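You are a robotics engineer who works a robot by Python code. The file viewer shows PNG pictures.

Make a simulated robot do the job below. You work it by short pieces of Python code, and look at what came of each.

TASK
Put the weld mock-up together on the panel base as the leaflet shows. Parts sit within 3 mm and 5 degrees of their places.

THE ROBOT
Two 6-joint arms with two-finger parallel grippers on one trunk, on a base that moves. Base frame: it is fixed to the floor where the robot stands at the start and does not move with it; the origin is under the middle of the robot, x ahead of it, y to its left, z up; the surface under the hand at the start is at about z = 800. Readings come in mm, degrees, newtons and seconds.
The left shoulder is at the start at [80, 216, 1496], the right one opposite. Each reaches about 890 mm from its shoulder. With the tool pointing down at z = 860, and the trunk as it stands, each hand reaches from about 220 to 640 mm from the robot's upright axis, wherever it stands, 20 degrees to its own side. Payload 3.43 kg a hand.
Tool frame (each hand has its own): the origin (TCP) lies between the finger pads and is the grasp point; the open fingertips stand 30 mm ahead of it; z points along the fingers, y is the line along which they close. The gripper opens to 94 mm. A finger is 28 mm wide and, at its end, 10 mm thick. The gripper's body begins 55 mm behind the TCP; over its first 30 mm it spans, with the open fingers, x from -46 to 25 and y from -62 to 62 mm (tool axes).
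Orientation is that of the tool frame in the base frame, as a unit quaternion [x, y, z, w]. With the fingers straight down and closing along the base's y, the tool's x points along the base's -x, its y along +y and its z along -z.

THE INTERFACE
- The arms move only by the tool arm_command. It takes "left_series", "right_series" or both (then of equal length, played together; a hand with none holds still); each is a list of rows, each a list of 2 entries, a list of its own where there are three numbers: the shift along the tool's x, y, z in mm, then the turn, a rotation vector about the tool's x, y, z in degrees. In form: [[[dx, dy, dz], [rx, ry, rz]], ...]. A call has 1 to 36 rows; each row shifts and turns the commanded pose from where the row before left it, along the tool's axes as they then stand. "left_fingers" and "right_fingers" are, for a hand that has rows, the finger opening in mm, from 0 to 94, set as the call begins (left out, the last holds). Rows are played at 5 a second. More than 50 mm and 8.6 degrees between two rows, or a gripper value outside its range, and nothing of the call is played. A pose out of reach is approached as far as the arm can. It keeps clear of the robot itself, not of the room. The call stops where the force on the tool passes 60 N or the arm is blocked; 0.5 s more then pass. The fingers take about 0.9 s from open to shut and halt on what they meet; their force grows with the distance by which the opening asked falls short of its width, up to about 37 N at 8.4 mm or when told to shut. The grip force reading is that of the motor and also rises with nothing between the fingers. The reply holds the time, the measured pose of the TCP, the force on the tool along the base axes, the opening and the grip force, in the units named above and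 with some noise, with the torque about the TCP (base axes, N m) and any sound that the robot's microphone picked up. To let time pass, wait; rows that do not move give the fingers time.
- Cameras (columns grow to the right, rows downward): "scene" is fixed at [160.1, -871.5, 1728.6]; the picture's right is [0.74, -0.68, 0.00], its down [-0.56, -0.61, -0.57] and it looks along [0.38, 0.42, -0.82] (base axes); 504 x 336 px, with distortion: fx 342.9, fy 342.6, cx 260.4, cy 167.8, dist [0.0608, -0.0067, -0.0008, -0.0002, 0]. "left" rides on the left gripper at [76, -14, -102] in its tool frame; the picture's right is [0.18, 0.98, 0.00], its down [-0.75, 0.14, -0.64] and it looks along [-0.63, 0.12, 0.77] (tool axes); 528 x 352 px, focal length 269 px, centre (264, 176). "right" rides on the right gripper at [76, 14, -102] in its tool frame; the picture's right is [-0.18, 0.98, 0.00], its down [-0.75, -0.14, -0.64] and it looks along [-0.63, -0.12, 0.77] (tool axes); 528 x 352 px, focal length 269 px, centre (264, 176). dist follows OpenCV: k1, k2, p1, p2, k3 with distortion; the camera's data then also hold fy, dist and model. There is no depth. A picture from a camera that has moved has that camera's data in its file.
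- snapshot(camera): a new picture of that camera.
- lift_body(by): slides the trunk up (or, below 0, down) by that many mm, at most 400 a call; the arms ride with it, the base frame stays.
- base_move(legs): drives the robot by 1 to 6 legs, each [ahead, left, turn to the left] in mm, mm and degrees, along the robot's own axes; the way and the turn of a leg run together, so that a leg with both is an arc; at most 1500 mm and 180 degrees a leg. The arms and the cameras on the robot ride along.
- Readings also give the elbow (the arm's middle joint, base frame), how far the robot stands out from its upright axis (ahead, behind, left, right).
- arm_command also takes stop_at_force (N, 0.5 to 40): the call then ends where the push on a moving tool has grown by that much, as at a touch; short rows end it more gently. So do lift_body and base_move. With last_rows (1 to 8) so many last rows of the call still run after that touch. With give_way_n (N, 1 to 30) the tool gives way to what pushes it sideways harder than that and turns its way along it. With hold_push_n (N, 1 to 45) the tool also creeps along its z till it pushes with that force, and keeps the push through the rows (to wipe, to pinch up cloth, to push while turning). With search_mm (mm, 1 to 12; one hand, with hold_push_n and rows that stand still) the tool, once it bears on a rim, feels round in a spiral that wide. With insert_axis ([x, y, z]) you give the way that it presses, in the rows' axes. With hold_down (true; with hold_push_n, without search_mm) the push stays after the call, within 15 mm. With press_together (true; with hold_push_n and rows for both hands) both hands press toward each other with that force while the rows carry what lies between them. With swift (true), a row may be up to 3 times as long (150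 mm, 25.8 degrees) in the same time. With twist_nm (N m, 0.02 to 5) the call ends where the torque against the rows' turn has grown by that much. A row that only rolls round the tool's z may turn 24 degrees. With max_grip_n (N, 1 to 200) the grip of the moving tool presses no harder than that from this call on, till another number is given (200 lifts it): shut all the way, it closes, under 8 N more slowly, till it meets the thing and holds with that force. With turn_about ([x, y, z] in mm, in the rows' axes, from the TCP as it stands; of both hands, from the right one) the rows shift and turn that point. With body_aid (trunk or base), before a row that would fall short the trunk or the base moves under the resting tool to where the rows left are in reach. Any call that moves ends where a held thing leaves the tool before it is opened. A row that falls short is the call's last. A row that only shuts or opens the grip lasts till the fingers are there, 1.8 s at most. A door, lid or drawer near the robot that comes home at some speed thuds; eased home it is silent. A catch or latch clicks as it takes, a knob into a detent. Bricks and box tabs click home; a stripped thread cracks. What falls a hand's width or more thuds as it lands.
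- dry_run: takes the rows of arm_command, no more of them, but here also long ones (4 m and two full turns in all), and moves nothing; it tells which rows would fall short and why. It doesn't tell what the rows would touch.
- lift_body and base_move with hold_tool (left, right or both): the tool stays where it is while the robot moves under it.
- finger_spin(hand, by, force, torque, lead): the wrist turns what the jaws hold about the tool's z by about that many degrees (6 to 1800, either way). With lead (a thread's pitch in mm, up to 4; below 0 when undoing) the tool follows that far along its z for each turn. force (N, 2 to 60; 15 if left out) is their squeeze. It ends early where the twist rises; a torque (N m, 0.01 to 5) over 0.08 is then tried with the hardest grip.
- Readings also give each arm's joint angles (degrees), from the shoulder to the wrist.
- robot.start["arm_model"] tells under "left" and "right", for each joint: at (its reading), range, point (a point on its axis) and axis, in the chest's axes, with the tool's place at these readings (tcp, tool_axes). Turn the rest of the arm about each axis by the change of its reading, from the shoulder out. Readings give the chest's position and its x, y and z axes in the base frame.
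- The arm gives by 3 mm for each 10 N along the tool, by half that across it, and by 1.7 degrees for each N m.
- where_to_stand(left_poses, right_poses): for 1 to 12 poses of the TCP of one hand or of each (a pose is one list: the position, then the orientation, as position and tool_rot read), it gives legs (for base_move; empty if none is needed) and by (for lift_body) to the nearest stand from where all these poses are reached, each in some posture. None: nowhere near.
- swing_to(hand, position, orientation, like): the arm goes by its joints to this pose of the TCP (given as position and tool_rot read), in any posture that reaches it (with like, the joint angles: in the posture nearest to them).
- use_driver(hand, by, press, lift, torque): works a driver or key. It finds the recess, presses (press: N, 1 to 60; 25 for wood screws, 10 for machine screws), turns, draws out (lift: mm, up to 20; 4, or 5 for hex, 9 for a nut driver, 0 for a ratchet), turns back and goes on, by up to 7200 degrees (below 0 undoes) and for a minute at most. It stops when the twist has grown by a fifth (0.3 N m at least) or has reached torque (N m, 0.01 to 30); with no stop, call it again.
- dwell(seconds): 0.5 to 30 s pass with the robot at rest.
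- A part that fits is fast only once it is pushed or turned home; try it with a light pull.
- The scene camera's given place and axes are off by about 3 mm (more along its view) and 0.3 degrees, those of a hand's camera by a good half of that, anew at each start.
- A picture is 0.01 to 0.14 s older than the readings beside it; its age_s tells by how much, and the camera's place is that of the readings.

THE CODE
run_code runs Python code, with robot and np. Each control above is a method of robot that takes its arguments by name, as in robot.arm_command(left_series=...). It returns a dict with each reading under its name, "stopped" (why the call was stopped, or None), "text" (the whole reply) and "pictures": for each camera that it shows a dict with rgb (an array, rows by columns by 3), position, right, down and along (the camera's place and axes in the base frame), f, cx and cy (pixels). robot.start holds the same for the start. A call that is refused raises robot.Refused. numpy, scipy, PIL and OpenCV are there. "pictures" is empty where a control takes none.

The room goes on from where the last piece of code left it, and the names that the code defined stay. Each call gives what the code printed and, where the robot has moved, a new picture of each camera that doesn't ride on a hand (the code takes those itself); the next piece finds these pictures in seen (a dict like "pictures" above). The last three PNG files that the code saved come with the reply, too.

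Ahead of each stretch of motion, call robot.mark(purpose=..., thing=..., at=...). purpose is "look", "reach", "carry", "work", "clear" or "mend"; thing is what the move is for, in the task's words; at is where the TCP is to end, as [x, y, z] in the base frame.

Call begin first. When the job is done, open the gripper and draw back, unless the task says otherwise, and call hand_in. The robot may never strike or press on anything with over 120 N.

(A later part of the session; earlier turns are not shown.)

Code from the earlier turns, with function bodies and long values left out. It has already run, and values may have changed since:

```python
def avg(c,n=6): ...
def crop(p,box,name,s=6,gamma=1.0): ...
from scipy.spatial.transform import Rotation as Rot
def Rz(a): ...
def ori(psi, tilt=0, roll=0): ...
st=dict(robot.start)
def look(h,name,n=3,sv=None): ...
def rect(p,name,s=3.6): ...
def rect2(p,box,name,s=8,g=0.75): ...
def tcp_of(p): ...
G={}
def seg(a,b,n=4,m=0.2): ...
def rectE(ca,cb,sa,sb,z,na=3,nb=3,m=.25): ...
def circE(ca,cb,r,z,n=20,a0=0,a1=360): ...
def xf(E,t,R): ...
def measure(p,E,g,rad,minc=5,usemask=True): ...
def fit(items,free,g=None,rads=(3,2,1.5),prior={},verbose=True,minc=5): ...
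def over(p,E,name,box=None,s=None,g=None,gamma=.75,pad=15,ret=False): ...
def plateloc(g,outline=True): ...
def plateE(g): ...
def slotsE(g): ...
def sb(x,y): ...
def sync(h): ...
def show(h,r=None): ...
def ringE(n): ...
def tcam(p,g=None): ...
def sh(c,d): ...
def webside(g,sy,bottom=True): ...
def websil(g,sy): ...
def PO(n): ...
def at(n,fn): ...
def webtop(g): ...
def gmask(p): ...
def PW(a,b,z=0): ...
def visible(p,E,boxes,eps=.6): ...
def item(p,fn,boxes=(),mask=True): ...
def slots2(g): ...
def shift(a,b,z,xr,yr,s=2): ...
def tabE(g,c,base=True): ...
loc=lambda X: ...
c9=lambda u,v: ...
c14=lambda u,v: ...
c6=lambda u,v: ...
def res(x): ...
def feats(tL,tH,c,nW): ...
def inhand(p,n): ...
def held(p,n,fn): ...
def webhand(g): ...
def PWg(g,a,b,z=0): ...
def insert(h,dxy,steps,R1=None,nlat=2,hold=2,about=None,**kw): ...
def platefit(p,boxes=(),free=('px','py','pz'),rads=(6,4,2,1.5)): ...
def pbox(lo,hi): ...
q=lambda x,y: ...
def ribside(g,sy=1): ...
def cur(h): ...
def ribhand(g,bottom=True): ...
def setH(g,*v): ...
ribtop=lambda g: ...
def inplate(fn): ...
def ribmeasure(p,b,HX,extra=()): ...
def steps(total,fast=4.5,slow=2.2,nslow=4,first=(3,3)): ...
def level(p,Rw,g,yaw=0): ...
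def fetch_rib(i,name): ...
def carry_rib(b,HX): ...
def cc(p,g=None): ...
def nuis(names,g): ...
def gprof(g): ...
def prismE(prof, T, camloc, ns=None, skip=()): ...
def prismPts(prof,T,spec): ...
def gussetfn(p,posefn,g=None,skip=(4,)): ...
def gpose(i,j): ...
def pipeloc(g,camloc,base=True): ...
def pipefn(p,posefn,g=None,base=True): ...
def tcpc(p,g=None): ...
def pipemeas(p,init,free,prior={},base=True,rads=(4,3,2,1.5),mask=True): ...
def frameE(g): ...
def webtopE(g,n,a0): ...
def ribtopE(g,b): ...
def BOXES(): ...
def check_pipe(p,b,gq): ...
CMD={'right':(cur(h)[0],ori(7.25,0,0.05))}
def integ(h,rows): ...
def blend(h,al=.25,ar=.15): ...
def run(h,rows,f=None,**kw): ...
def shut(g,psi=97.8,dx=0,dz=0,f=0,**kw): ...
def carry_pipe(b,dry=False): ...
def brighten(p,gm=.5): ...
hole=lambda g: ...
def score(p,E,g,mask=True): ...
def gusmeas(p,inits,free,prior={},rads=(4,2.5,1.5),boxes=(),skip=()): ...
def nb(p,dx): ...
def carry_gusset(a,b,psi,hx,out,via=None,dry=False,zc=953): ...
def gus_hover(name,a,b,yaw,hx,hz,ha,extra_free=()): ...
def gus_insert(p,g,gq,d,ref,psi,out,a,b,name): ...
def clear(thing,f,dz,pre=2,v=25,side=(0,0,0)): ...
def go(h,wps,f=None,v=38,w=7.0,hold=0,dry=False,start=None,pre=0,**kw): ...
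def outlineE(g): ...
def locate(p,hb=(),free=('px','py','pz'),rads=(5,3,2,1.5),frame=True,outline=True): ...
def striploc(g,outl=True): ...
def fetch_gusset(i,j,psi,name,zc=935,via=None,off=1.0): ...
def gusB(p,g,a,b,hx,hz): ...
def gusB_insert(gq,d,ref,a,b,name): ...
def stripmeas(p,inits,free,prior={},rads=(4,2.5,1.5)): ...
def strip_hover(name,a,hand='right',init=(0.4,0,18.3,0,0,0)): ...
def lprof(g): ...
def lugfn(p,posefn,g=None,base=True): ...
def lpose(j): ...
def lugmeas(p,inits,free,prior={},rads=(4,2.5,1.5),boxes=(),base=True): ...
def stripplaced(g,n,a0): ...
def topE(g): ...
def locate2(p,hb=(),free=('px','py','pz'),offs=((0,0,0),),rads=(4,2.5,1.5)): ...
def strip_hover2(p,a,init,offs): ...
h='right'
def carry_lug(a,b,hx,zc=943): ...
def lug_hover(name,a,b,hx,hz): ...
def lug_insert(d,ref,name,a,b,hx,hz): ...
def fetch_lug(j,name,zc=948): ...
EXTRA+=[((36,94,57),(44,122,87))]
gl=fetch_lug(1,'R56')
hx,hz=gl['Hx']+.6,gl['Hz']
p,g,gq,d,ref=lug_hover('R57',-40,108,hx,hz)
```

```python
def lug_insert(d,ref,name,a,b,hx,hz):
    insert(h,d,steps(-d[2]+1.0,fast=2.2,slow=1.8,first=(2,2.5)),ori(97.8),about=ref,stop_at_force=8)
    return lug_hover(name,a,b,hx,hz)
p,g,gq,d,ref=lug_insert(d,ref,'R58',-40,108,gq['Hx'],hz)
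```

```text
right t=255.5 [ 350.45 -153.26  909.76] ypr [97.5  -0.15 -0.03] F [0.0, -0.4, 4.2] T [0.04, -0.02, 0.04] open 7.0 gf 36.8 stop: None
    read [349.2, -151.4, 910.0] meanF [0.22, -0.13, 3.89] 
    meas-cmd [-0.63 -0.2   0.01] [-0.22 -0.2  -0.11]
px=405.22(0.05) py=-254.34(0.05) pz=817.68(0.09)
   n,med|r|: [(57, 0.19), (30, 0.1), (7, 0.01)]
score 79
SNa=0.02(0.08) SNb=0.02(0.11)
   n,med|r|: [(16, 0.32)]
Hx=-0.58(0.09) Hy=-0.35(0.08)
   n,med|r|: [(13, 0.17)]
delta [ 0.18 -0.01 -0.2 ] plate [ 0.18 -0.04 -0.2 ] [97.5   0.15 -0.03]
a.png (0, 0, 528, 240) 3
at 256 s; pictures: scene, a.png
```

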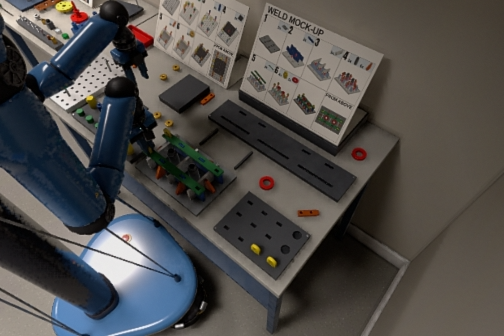

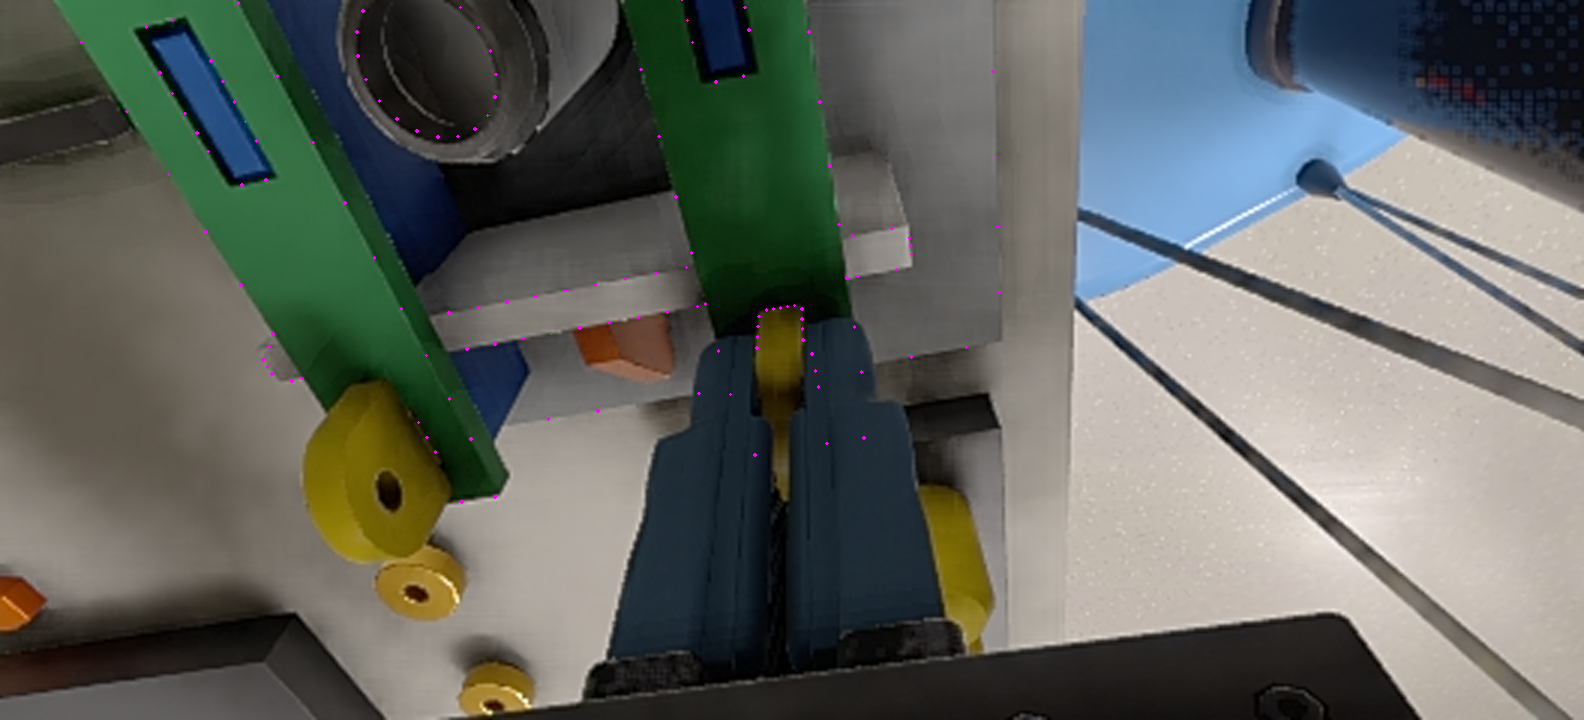

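```python
EXTRA+=[((-44,94,57),(-36,122,87))]
clear('second lug',26,36)
gl=fetch_lug(2,'R59')
```

```text
right t=257.2 [ 350.27 -152.37  944.18] ypr [97.54 -0.   -0.14] F [0.1, 0.5, -0.6] T [0.01, -0.04, -0.01] open 25.8 gf 0.1 stop: None
    meas-cmd [-0.47  0.33 -0.27] [-0.03 -0.27 -0.05]
right t=261.0 [ 387.81 -606.77  853.77] ypr [97.95 -0.05  0.03] F [-0.5, -0.1, -0.3] T [-0.01, -0.01, -0.02] open 25.8 gf 0.1 stop: None
    meas-cmd [-1.37 -0.46 -0.16] [-0.06  0.03  0.15]
Hx=-0.56(0.24) Hy=-2.20(0.08) Hz=33.73(0.41)
   n,med|r|: [(45, 0.31)]
score 29
a.png (218, 73, 303, 197) 8
at 261 s; pictures: scene, a.png
```

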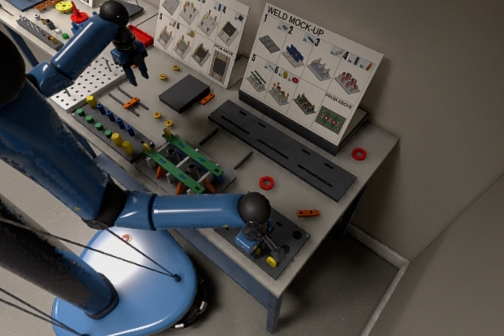

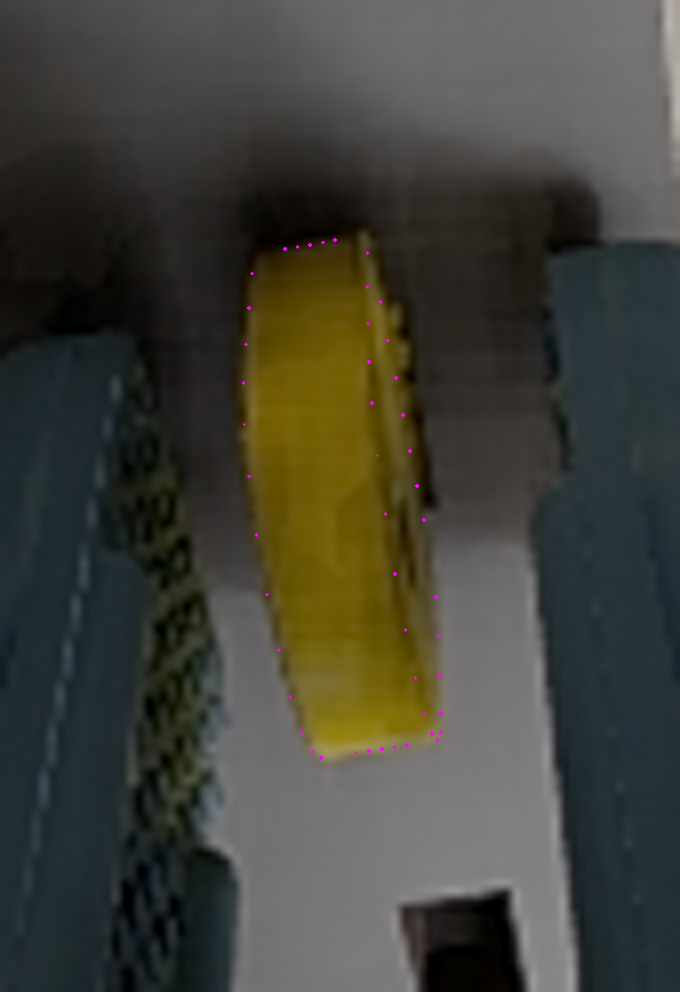

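```python
shut(gl,97.8); assert 5<st['right_opening']<9
hx,hz=gl['Hx'],gl['Hz']
carry_lug(40,-108,hx,zc=938)
p,g,gq,d,ref=lug_hover('R60',40,-108,hx,hz)
```

```text
right t=262.1 [ 389.22 -606.68  854.64] ypr [97.9  -0.01  0.  ] F [0.6, 0.2, 0.1] T [-0.02, 0.01, -0.02] open 6.7 gf 36.8 stop: None
    meas-cmd [-0.76 -0.54  0.96] [-0.01  0.    0.1 ]
right t=265.0 [ 457.66 -356.16  923.28] ypr [98.   -0.05  0.03] F [0.1, 0.1, -0.2] T [-0.03, 0.0, -0.04] open 6.7 gf 37.4 stop: None
    meas-cmd [-0.48 -0.7  -0.56] [-0.06  0.02  0.2 ]
px=402.96(0.08) py=-253.72(0.07) pz=817.02(0.14)
   n,med|r|: [(71, 0.29), (27, 0.2), (22, 0.21)]
score 90
SFa=-0.26(0.27) SFb=-0.43(0.12)
   n,med|r|: [(5, 0.09)]
Hx=-0.40(0.10) Hy=-0.24(0.10)
   n,med|r|: [(13, 0.22)]
delta [ -0.78   0.01 -14.93] plate [ -0.77   0.11 -14.93] [98.    0.05  0.03]
a.png (0, 0, 528, 240) 3
at 265 s; pictures: scene, a.png
```

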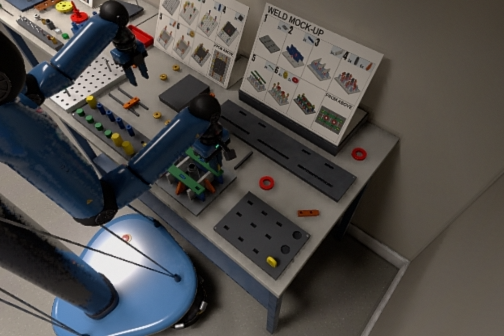

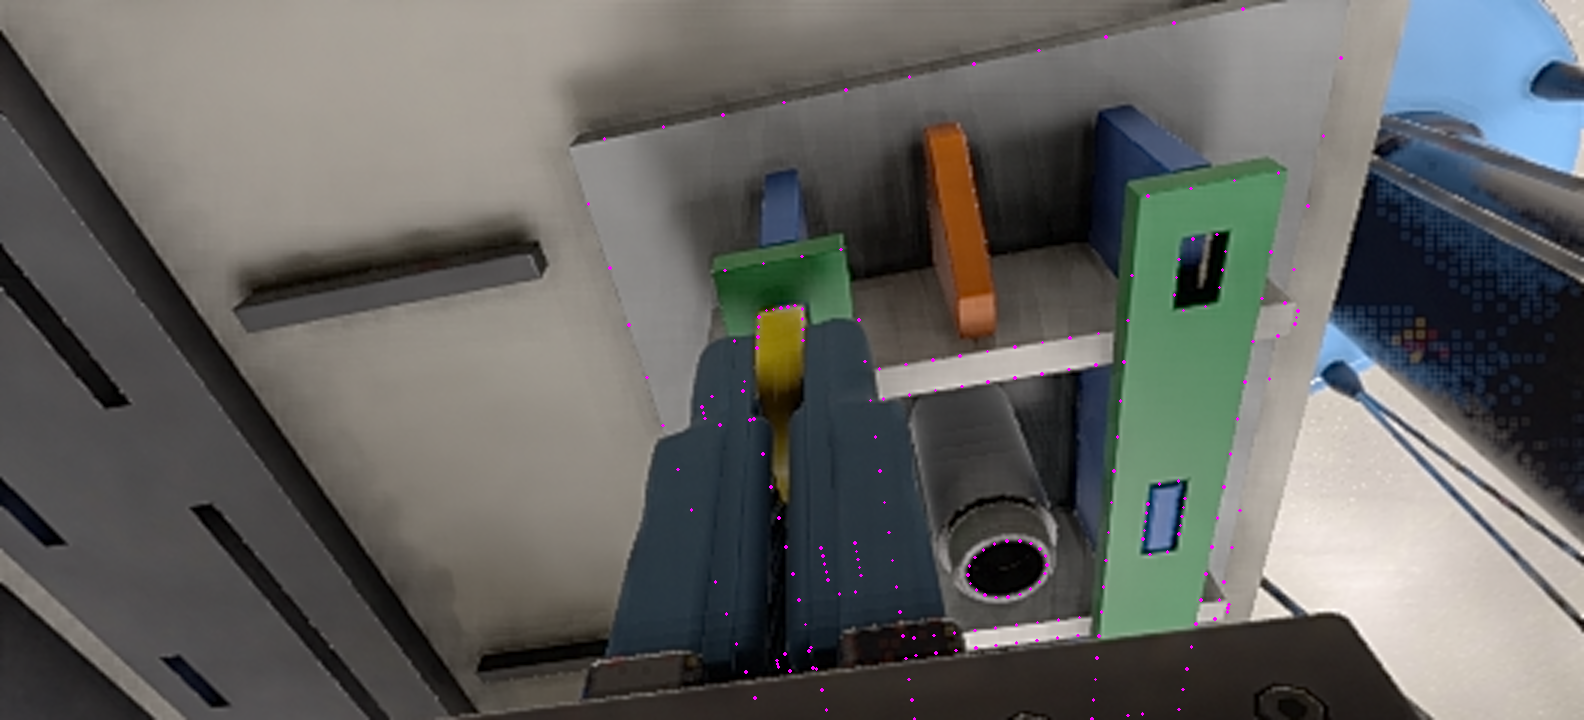

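```python
def endfit(p,g,n,a,b):
    s=np.sign(b)
    fn=inplate(lambda g:np.vstack([seg((a+g[n+'a']+y*g['sW']/2,g[n+'b']+s*124,g['sZ']),(a+g[n+'a']+y*g['sW']/2,g[n+'b']+s*108,g['sZ']),7,.1) for y in(1,-1)]+[seg((a+g[n+'a']-11,g[n+'b']+s*125,g['sZ']),(a+g[n+'a']+11,g[n+'b']+s*125,g['sZ']),7,.05)]))
    old=np.array([g[n+'a'],g[n+'b'],0]); g2=dict(g); fit([(p,fn)],[n+'a',n+'b'],g=g2,rads=(1.5,1.2)); return Rz(7.8)@(np.array([g2[n+'a'],g2[n+'b'],0])-old)
e=endfit(p,g,'SF',40,-108); print(d+e)
p,g,gq,d,ref=lug_insert(d+e,ref,'R61',40,-108,gq['Hx'],hz)
```

```text
SFa=0.73(0.08) SFb=-0.40(0.08)
   n,med|r|: [(17, 0.1)]
[  0.19   0.18 -14.93]
right t=267.4 [ 459.6  -355.44  908.95] ypr [97.49 -0.09 -0.05] F [0.0, 0.4, 3.7] T [0.0, 0.02, 0.02] open 6.7 gf 36.8 stop: None
    read [457.8, -353.4, 908.6] meanF [-0.83, -0.34, 2.81] 
    meas-cmd [ 0.48  0.63 -0.77] [-0.13 -0.05 -0.14]
px=404.00(0.08) py=-254.12(0.07) pz=817.53(0.14)
   n,med|r|: [(59, 0.3), (16, 0.17), (19, 0.13)]
score 68
SFa=0.40(0.50) SFb=0.27(0.10)
   n,med|r|: [(4, 0.1)]
Hx=-0.57(0.09) Hy=-0.29(0.08)
   n,med|r|: [(13, 0.12)]
delta [-1.2  -0.49 -0.09] plate [-1.26 -0.32 -0.09] [97.49  0.09 -0.05]
a.png (0, 0, 528, 240) 3
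at 267 s; pictures: scene, a.png
```

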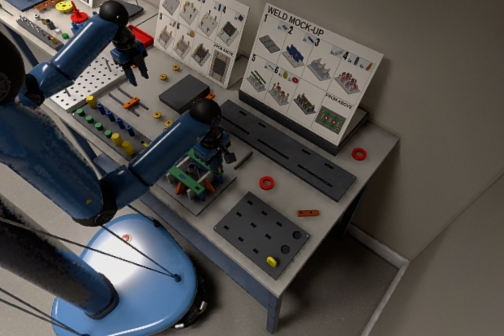

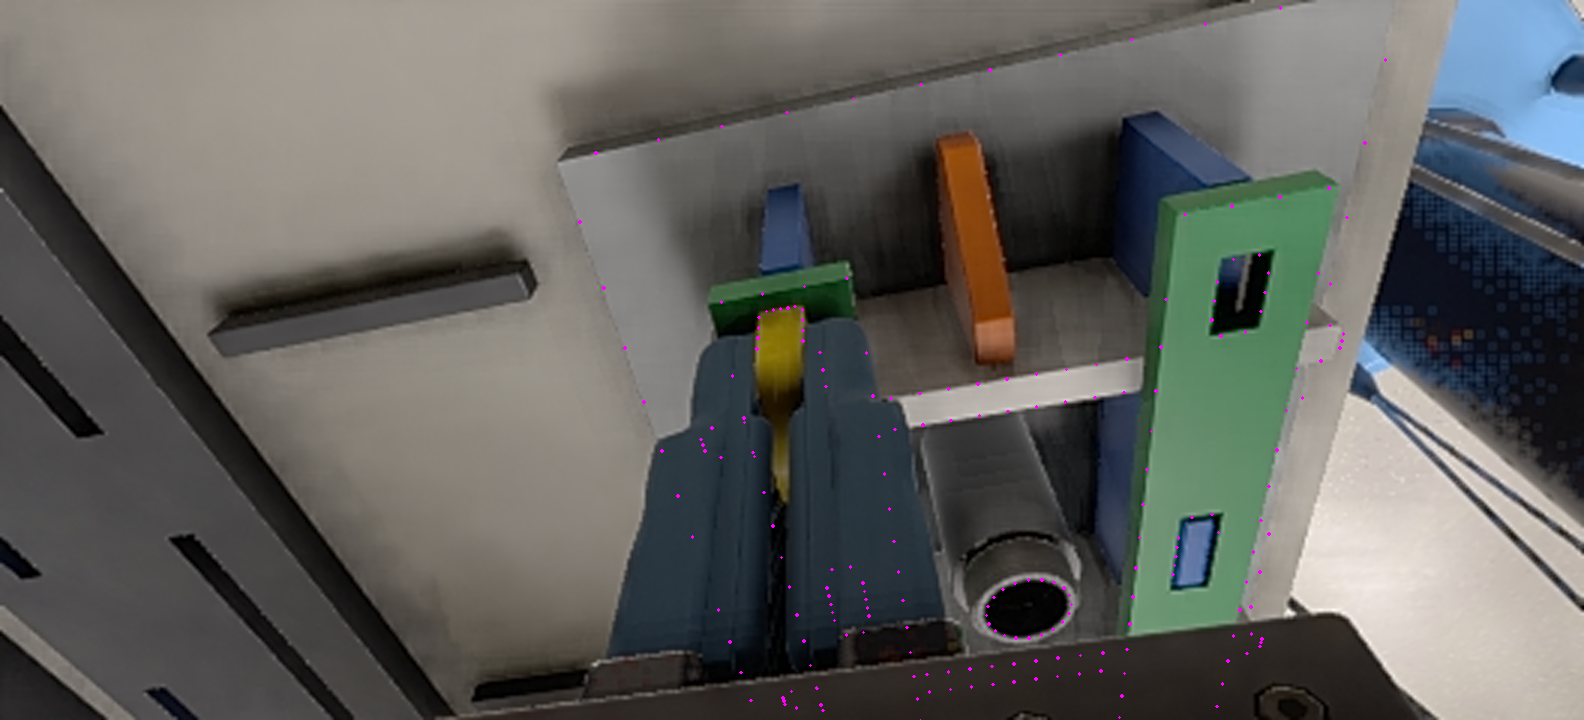

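```python
EXTRA+=[((36,-122,57),(44,-94,87))]
clear('third lug',26,36)
gl=fetch_lug(3,'R62',zc=945)
```

```text
right t=269.1 [ 460.17 -356.    945.08] ypr [97.45 -0.07 -0.07] F [-0.6, 0.1, -0.4] T [-0.04, 0.01, 0.03] open 25.8 gf 0.0 stop: None
    meas-cmd [0.89 0.1  0.9 ] [-0.09 -0.05 -0.16]
right t=272.1 [ 396.56 -661.25  853.86] ypr [97.98  0.01  0.03] F [0.0, -0.1, 0.6] T [0.0, 0.02, -0.01] open 25.8 gf 0.1 stop: None
    meas-cmd [ 0.42 -0.61 -0.22] [0.01 0.03 0.18]
Hx=-0.93(0.25) Hy=-0.81(0.08) Hz=32.18(0.41)
   n,med|r|: [(44, 0.22)]
score 29
a.png (221, 74, 305, 199) 8
at 272 s; pictures: scene, a.png
```

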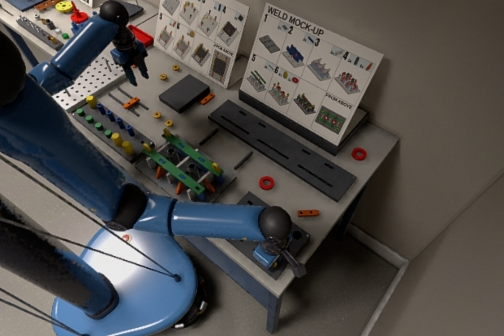

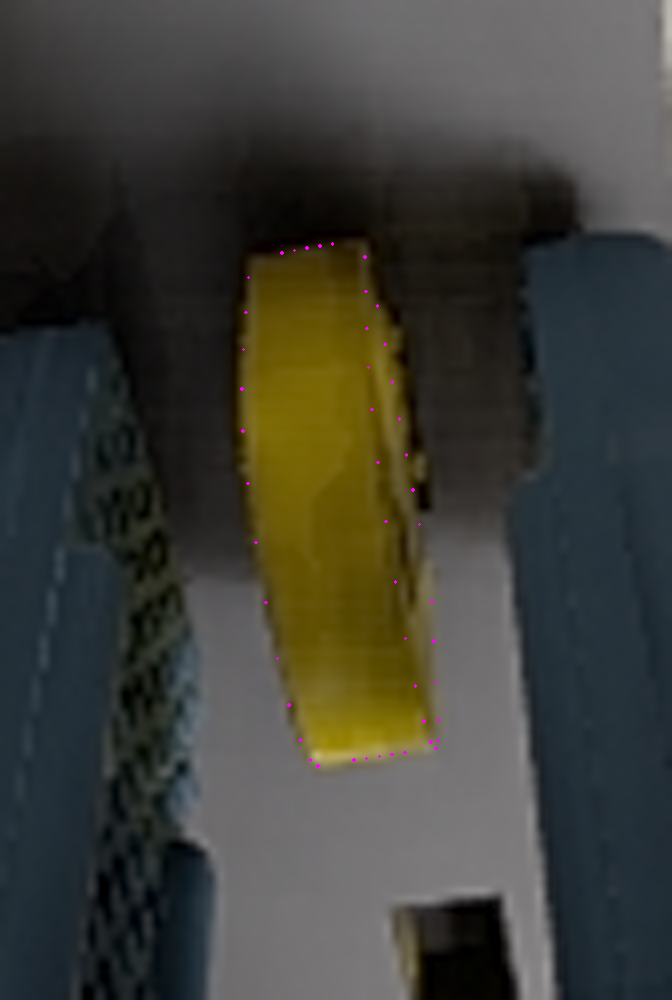

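```python
shut(gl,97.8); assert 5<st['right_opening']<9
hx,hz=gl['Hx']-.3,gl['Hz']+.7
carry_lug(-40,-108,hx,zc=938)
p,g,gq,d,ref=lug_hover('R63',-40,-108,hx,hz)
e=endfit(p,g,'SN',-40,-108); print(d+e)
```

```text
right t=273.7 [ 397.66 -660.56  852.54] ypr [98.05  0.    0.04] F [-0.2, 0.3, -0.4] T [0.01, -0.03, 0.0] open 6.9 gf 36.3 stop: None
    meas-cmd [ 0.8   0.47 -0.22] [-0.    0.04  0.25]
right t=276.8 [ 379.03 -366.55  923.85] ypr [98.01  0.02  0.08] F [-0.5, 0.0, -0.8] T [0.02, -0.03, -0.01] open 6.9 gf 36.6 stop: None
    meas-cmd [-0.33  0.74 -0.87] [0.01 0.08 0.21]
px=403.52(0.08) py=-252.64(0.08) pz=817.65(0.14)
   n,med|r|: [(38, 0.11), (15, 0.02), (24, 0.15)]
score 54
SNa=-0.30(0.26) SNb=-0.46(0.13)
   n,med|r|: [(5, 0.13)]
Hx=-1.06(0.09) Hy=-0.36(0.11)
   n,med|r|: [(13, 0.22)]
delta [ -0.87  -0.13 -15.73] plate [ -0.88  -0.01 -15.73] [98.01 -0.02  0.08]
a.png (0, 0, 528, 240) 3
SNa=-0.34(0.09) SNb=-0.44(0.12)
   n,med|r|: [(17, 0.2)]
[ -0.92  -0.11 -15.73]
at 277 s; pictures: scene, a.png
```

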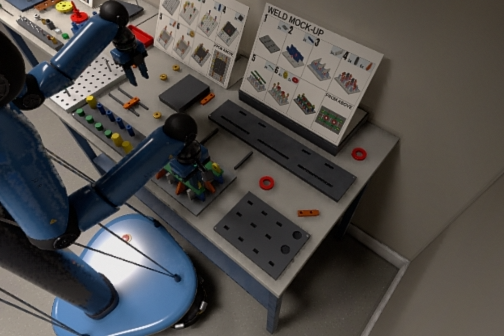

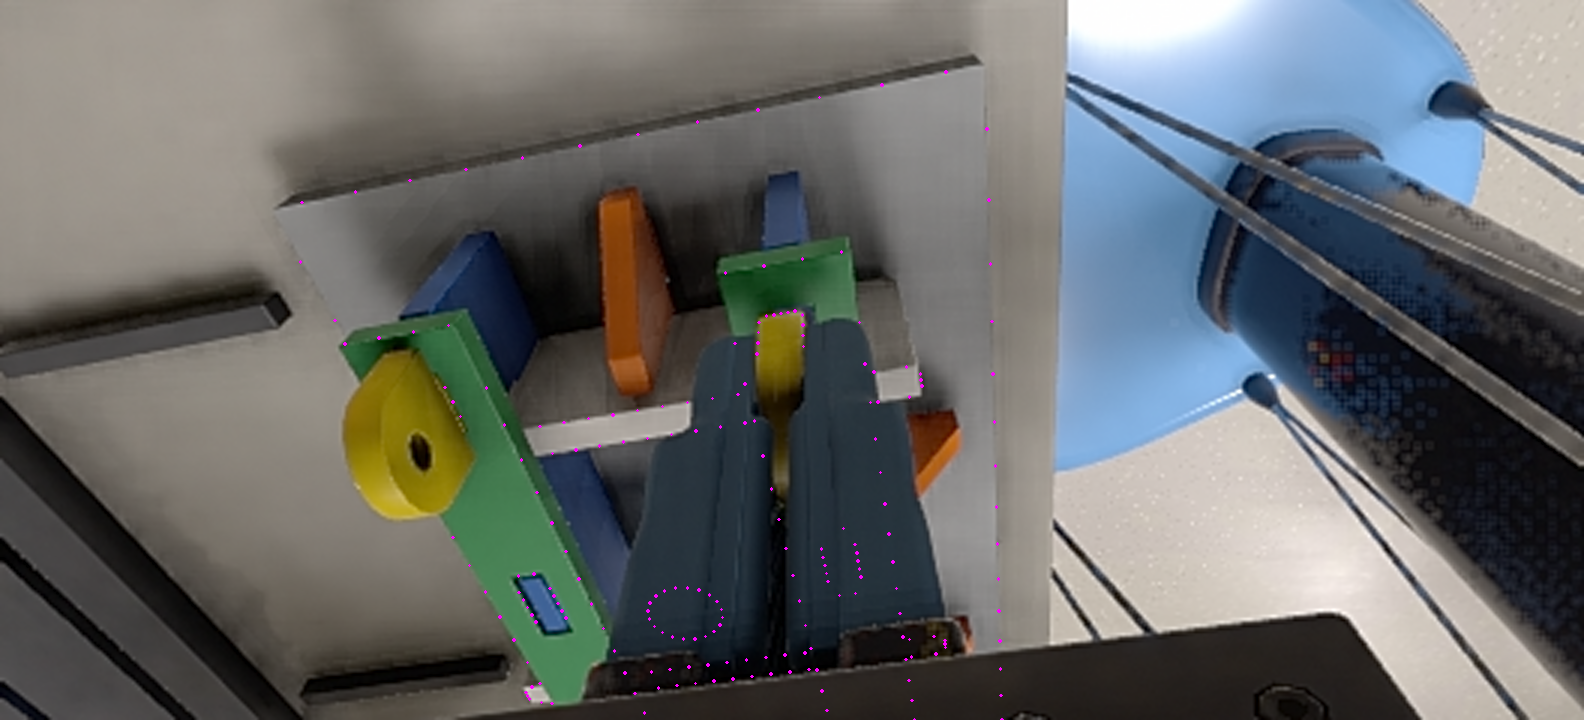

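```python
p,g,gq,d,ref=lug_insert(d+e,ref,'R64',-40,-108,gq['Hx'],hz)
def ps(t,R): return [float(x) for x in t]+[float(x) for x in Rot.from_matrix(R).as_quat()]
poses=[ps((875,-586.5,830),ori(97.8)),ps((875,-586.5,900),ori(97.8)),ps(PW(0,-45,120),ori(7.8)),ps(PW(0,-45,85),ori(7.8))]
try: print(robot.where_to_stand(right_poses=poses)['text'])
except Exception as ex:
    print(ex); print(robot.where_to_stand(right_poses=[[q[:3],q[3:]] for q in poses])['text'])
```

```text
right t=279.2 [ 379.51 -365.14  908.22] ypr [97.48 -0.02  0.05] F [0.4, -0.5, 0.6] T [0.03, 0.01, 0.02] open 6.9 gf 37.0 stop: None
    read [377.7, -365.4, 908.8] meanF [-0.21, 0.19, 0.88] 
    meas-cmd [0.64 1.26 0.96] [-0.02  0.12 -0.14]
px=405.01(0.09) py=-251.73(0.08) pz=817.71(0.15)
   n,med|r|: [(35, 0.1), (9, 0.1), (25, 0.17)]
score 56
SNa=0.20(0.50) SNb=0.11(0.11)
   n,med|r|: [(4, 0.15)]
Hx=-1.12(0.08) Hy=-0.32(0.08)
   n,med|r|: [(13, 0.12)]
delta [ 0.57 -0.02 -0.03] plate [ 0.56 -0.1  -0.03] [97.48  0.02  0.05]
a.png (0, 0, 528, 240) 3
legs: None
by: None
at 279 s; pictures: scene, a.png
```

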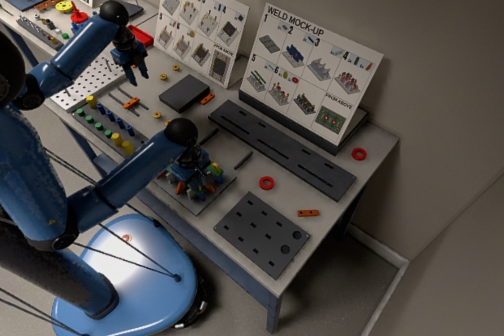

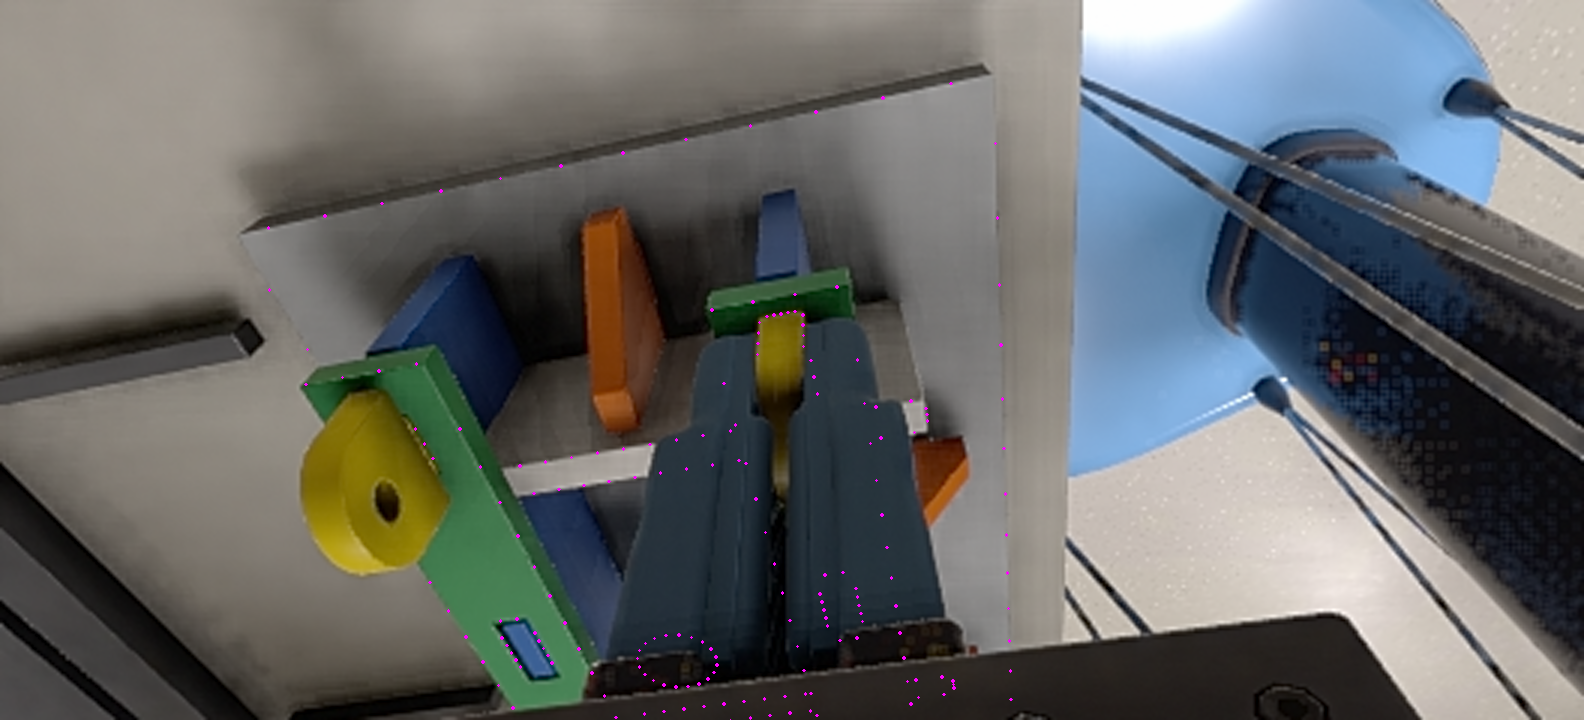

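```python
ps=avg('scene',4); crop(ps,(0,0,504,336),'s_all.png',3,0.9)
p=look(h,'R_l4end',3,'r.png')
print(st['text'])
```

```text
time: 279.2
left_position: [479.9, 81.0, 955.5]
left_tool_rot: [0.657, 0.754, 0.001, 0.001]
left_wrist_force: [-0.4, 0.0, 0.3]
left_mean force: [-0.45, -0.15, 0.16]
left_torque: [-0.03, -0.02, 0.06]
left_opening: 37.9
left_gripper_force: 0.1
left_joint angles: [2.7, -0.2, 0.0, 112.5, -0.1, -112.2, -84.8]
left_elbow: [170.5, 68.3, 1072.8]
right_position: [377.7, -365.4, 908.8]
right_tool_rot: [0.752, -0.659, 0.0, 0.0]
right_wrist_force: [0.4, -0.5, 0.6]
right_mean force: [-0.21, 0.19, 0.88]
right_torque: [0.03, 0.01, 0.02]
right_opening: 6.9
right_gripper_force: 37.0
right_joint angles: [-0.1, -17.7, 0.0, 120.6, 0.0, -102.9, -97.5]
right_elbow: [58.0, -365.8, 1077.2]
right joints allow a turn about the tool's z of: [270.0, -70.0]
trunk travel left (down, up): [-767.0, 73.0]
robot x, y, heading: [53.8, -148.6, -0.2]
stands out: [475.0, 380.0, 372.0, 372.0]
chest position: [55.3, -150.1, 1435.4]
chest axes: [[1.0, -0.0016, -0.0001], [0.0016, 1.0, 0.0], [0.0001, 0.0, 1.0]]
at 279 s; pictures: s_all.png, r.png
```

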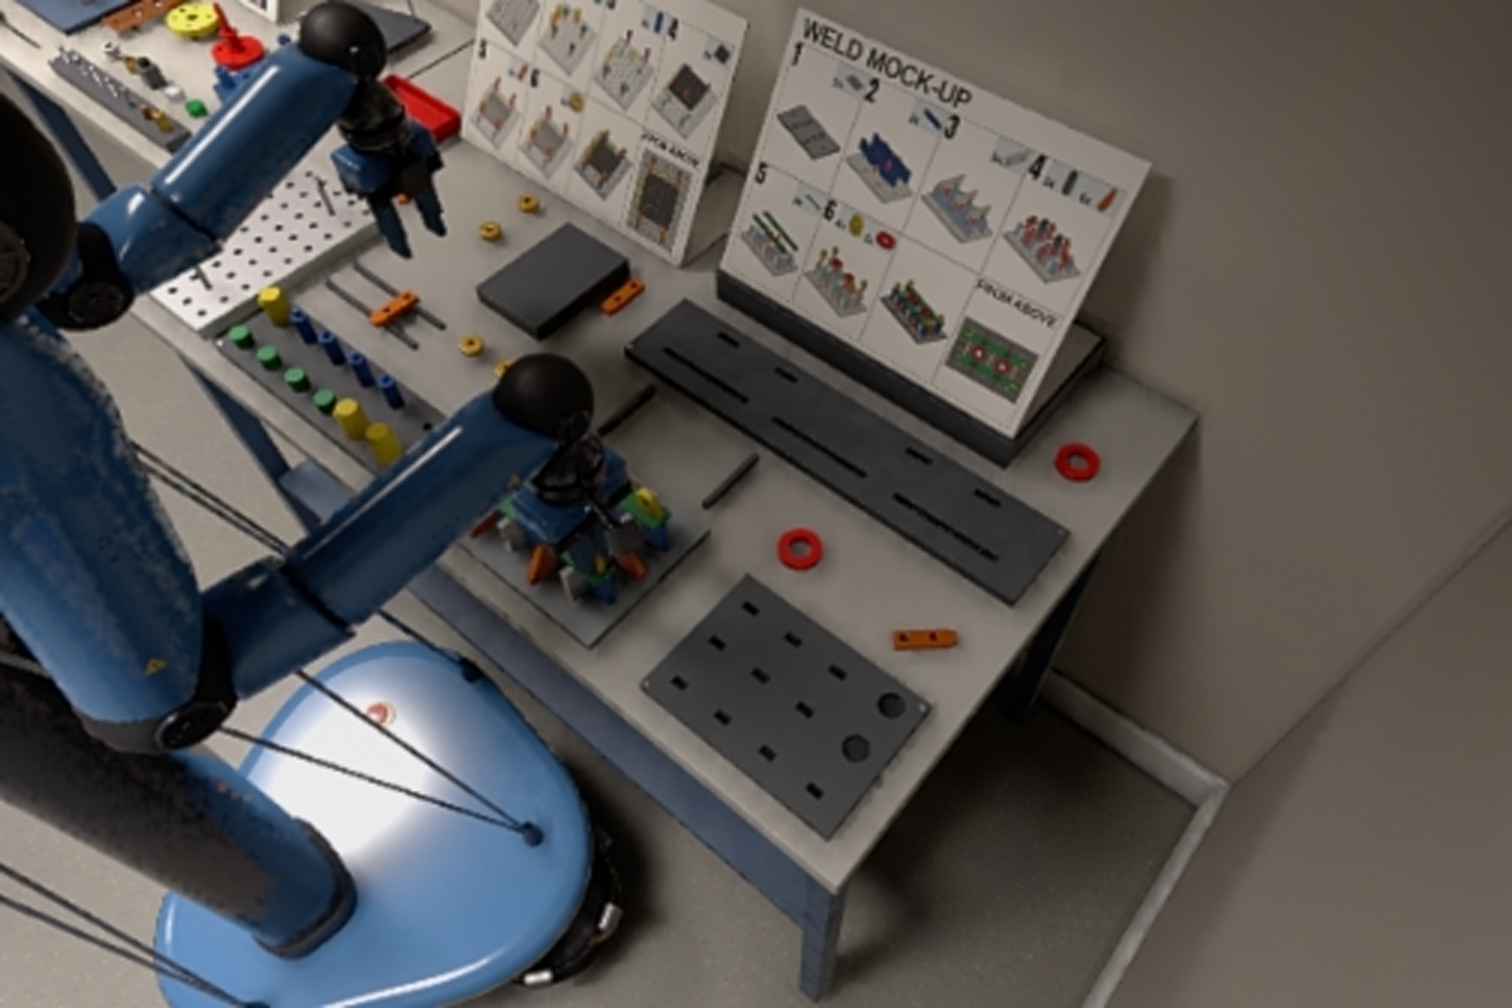

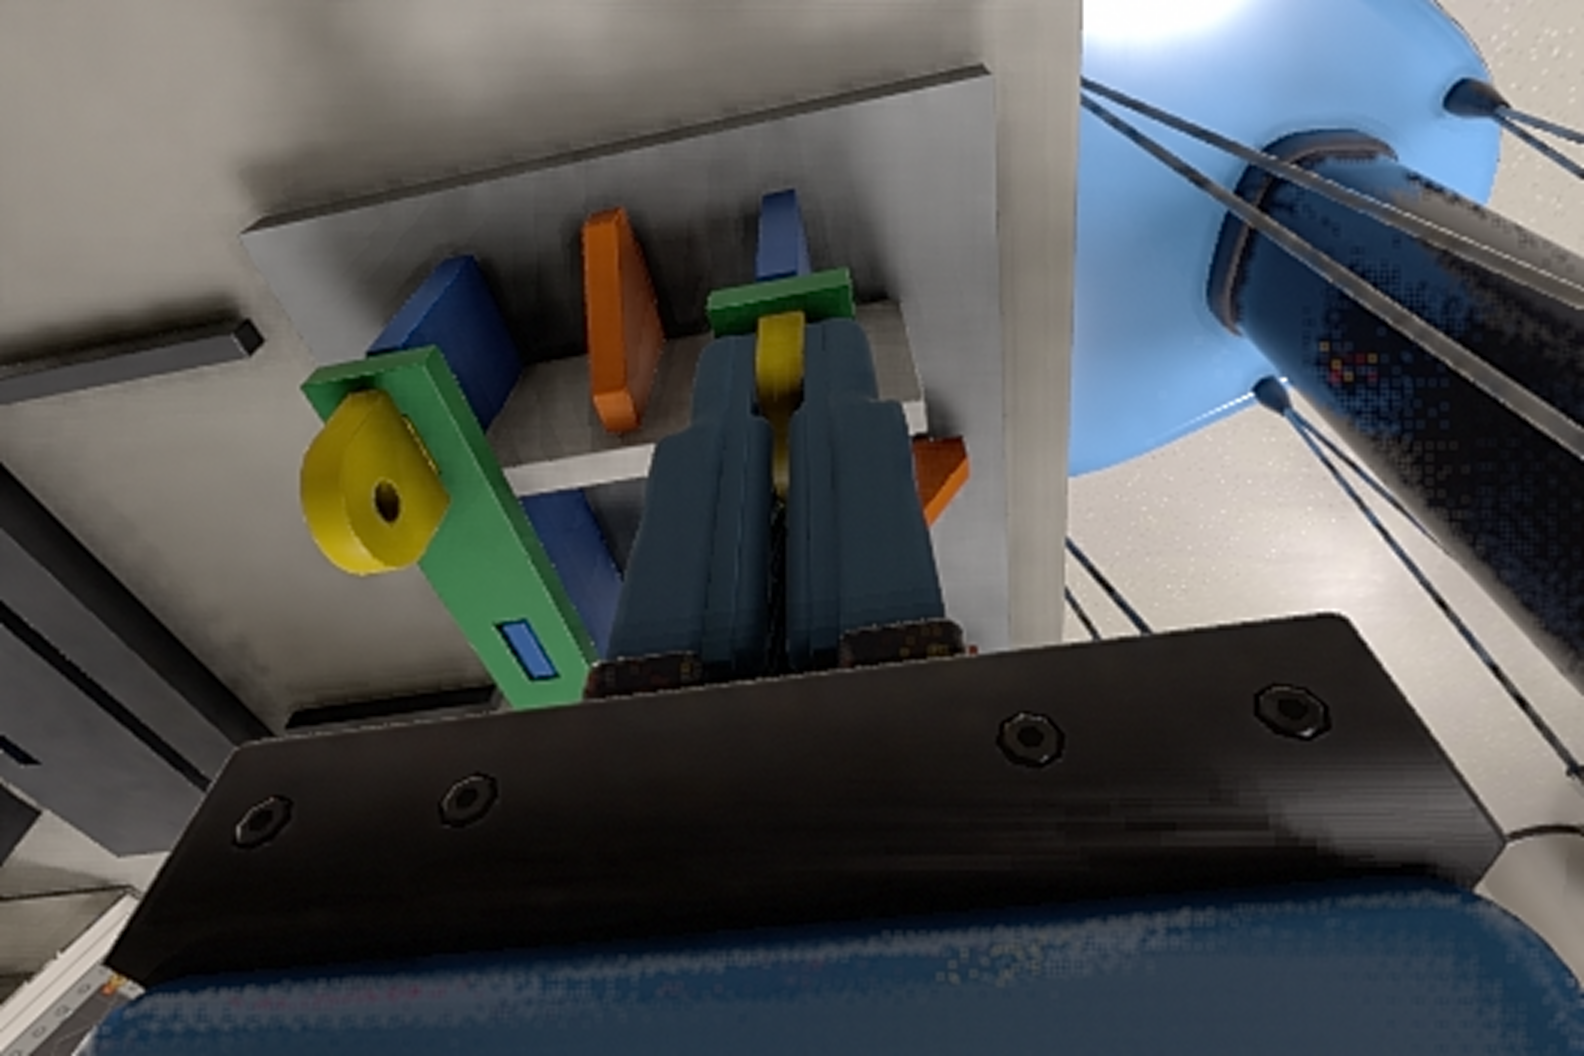

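```python
EXTRA+=[((-44,-122,57),(-36,-94,87))]
clear('last lug',28,38)
k=np.array([G['k1x'],G['k1y'],0.])
e=k+[0,0,872]
robot.mark(purpose='reach',thing='first red ring',at=[float(k[0]),float(k[1]),831.])
go(h,[((478,-422,942),ori(52)),(e+[-8,3,22],ori(12)),(e,ori(7.8),25)],f=64,hold=2,w=8)
p=look(h,'R_k1',3,'r.png')
g=dict(G); its=[item(p,ringE('k1'))]
over(p,ringE('k1')(g),'o.png',(150,40,400,260),5)
```

```text
right t=281.3 [ 379.66 -366.49  948.06] ypr [97.44 -0.   -0.06] F [0.3, 0.2, -0.3] T [0.0, 0.02, -0.01] open 28.1 gf 0.1 stop: None
    meas-cmd [0.01 0.72 1.94] [ 0.01 -0.01 -0.16]
right t=284.9 [ 564.74 -460.39  872.54] ypr [ 7.67 -0.14  0.1 ] F [0.5, 0.5, 0.7] T [-0.01, -0.05, -0.02] open 63.6 gf 0.1 stop: None
    meas-cmd [-2.07 -0.83  0.32] [ 0.08  0.15 -0.13]
o.png (150, 40, 400, 260) 5
at 285 s; pictures: scene, r.png, o.png
```

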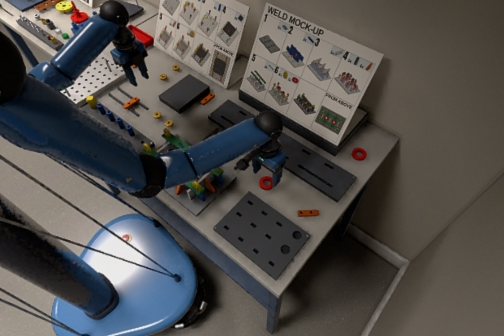

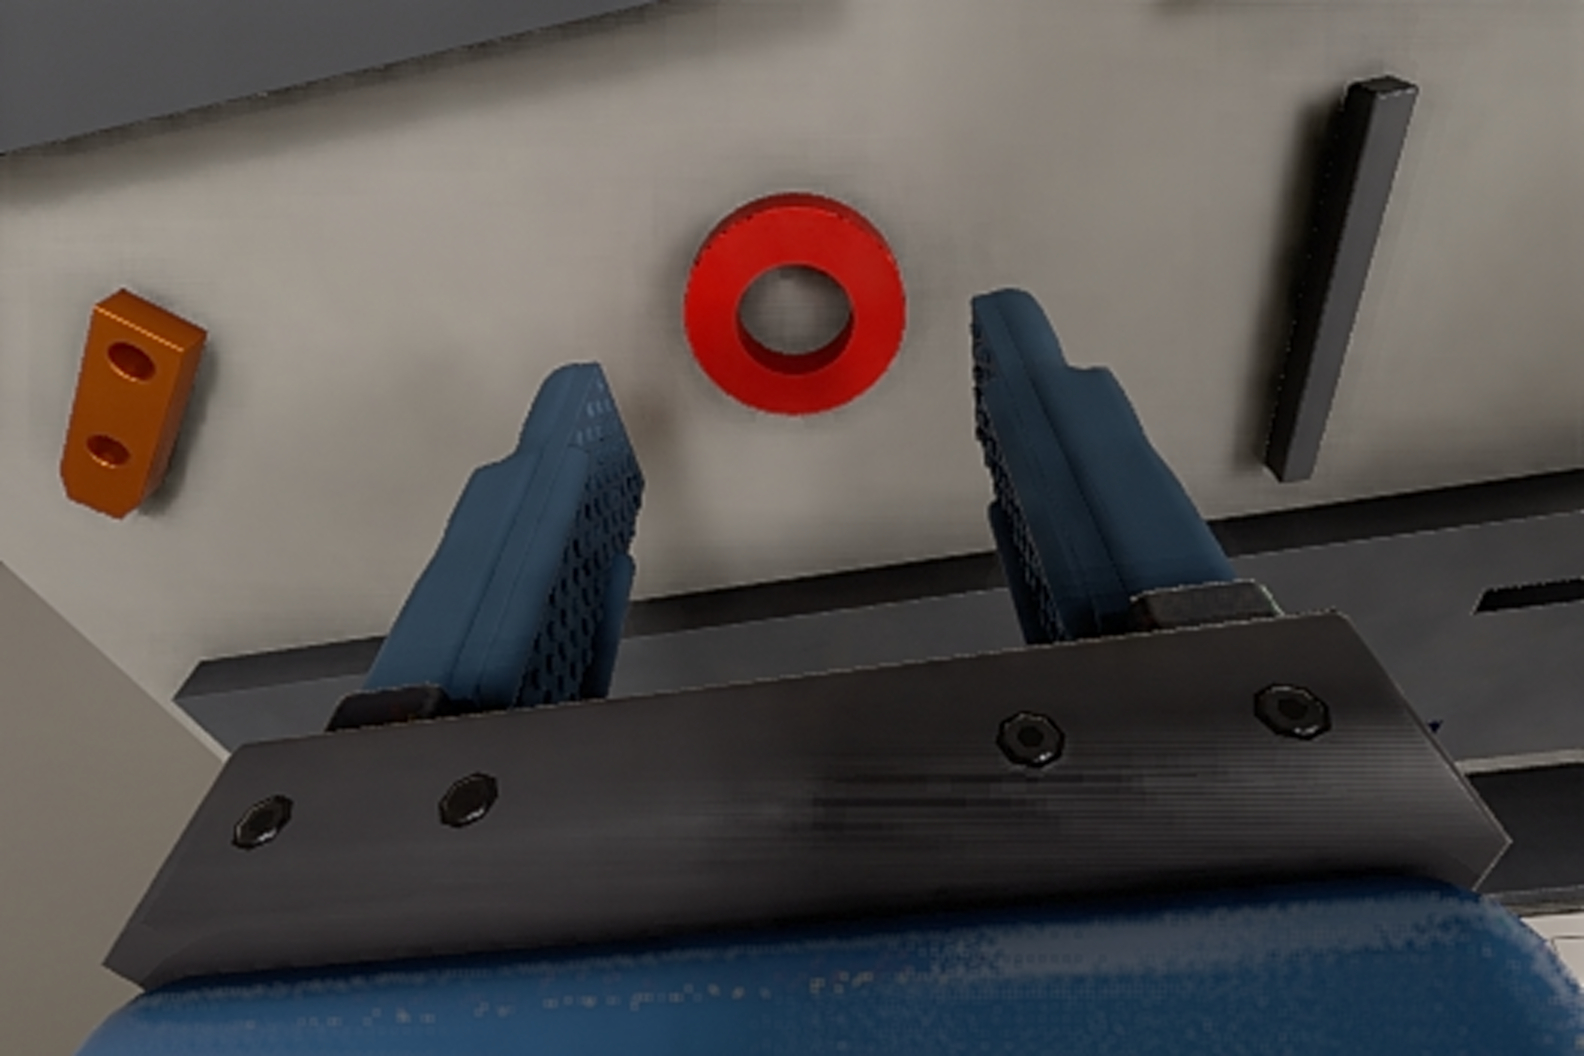

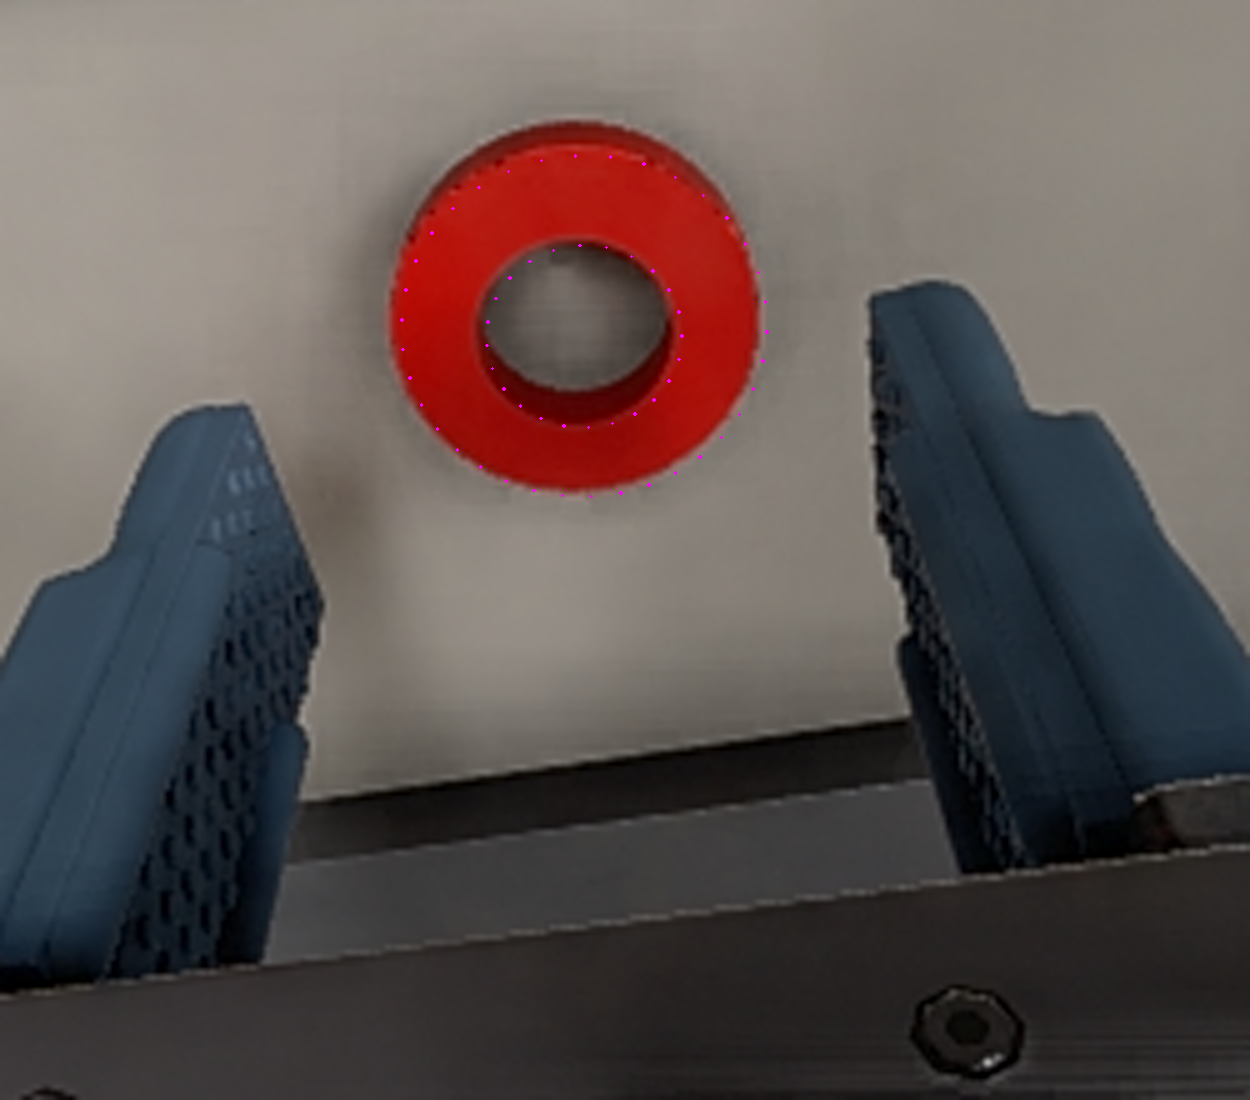

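```python
G['kT']=10.
def ringloc(g,cl,top=True):
    az=np.degrees(np.arctan2(cl[1],cl[0]))
    E=[circE(0,0,g['kR'],0,22,az+95,az+265),circE(0,0,g['kR'],-g['kT'],14,az-60,az+60),circE(0,0,g['kr'],0,12,az-75,az+75),circE(0,0,g['kr'],-g['kT'],8,az+130,az+230)]
    if top: E+=[circE(0,0,g['kr'],0,8,az+125,az+235),circE(0,0,g['kR'],0,8,az-45,az+45)]
    return np.vstack(E)
def ringfn(p,posefn,g=None,top=True):
    g=g or G; t,R=posefn(g); cl=R.T@(cc(p,g)['position']-t)
    return lambda g: xf(ringloc(g,cl,top),*posefn(g))
def KP(n): return lambda g:(np.array([g[n+'x'],g[n+'y'],g[n+'z']]),np.eye(3))
g=dict(G); fn=ringfn(p,KP('k1'))
its=[(p,fn,False)]
fit(its,['k1x','k1y'],g=g,rads=(4,2.5,1.5))
fit(its,['k1x','k1y','k1z','kr','kT'],g=g,rads=(1.5,1.2))
g2=dict(g); g2['kR']=24.; fit(its,['k1x','k1y','k1z','kr','kT'],g=g2,rads=(1.5,1.2))
over(p,fn(g),'o.png',(200,40,330,160),9)
print(tcp_of(p)[0],cur(h)[0],CMD[h][0])
```

```text
k1x=566.27(0.05) k1y=-460.35(0.06)
   n,med|r|: [(72, 0.19)]
k1x=565.69(0.21) k1y=-460.32(0.05) k1z=814.00(0.36) kr=12.74(0.09) kT=9.44(0.35)
   n,med|r|: [(72, 0.18)]
k1x=566.26(0.21) k1y=-460.33(0.05) k1z=812.82(0.37) kr=12.84(0.09) kT=9.55(0.34)
   n,med|r|: [(72, 0.19)]
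o.png (200, 40, 330, 160) 9
[ 564.74 -460.39  872.54] [ 564.97 -459.99  872.32] [ 566.52 -459.37  872.08]
at 285 s; pictures: o.png
```

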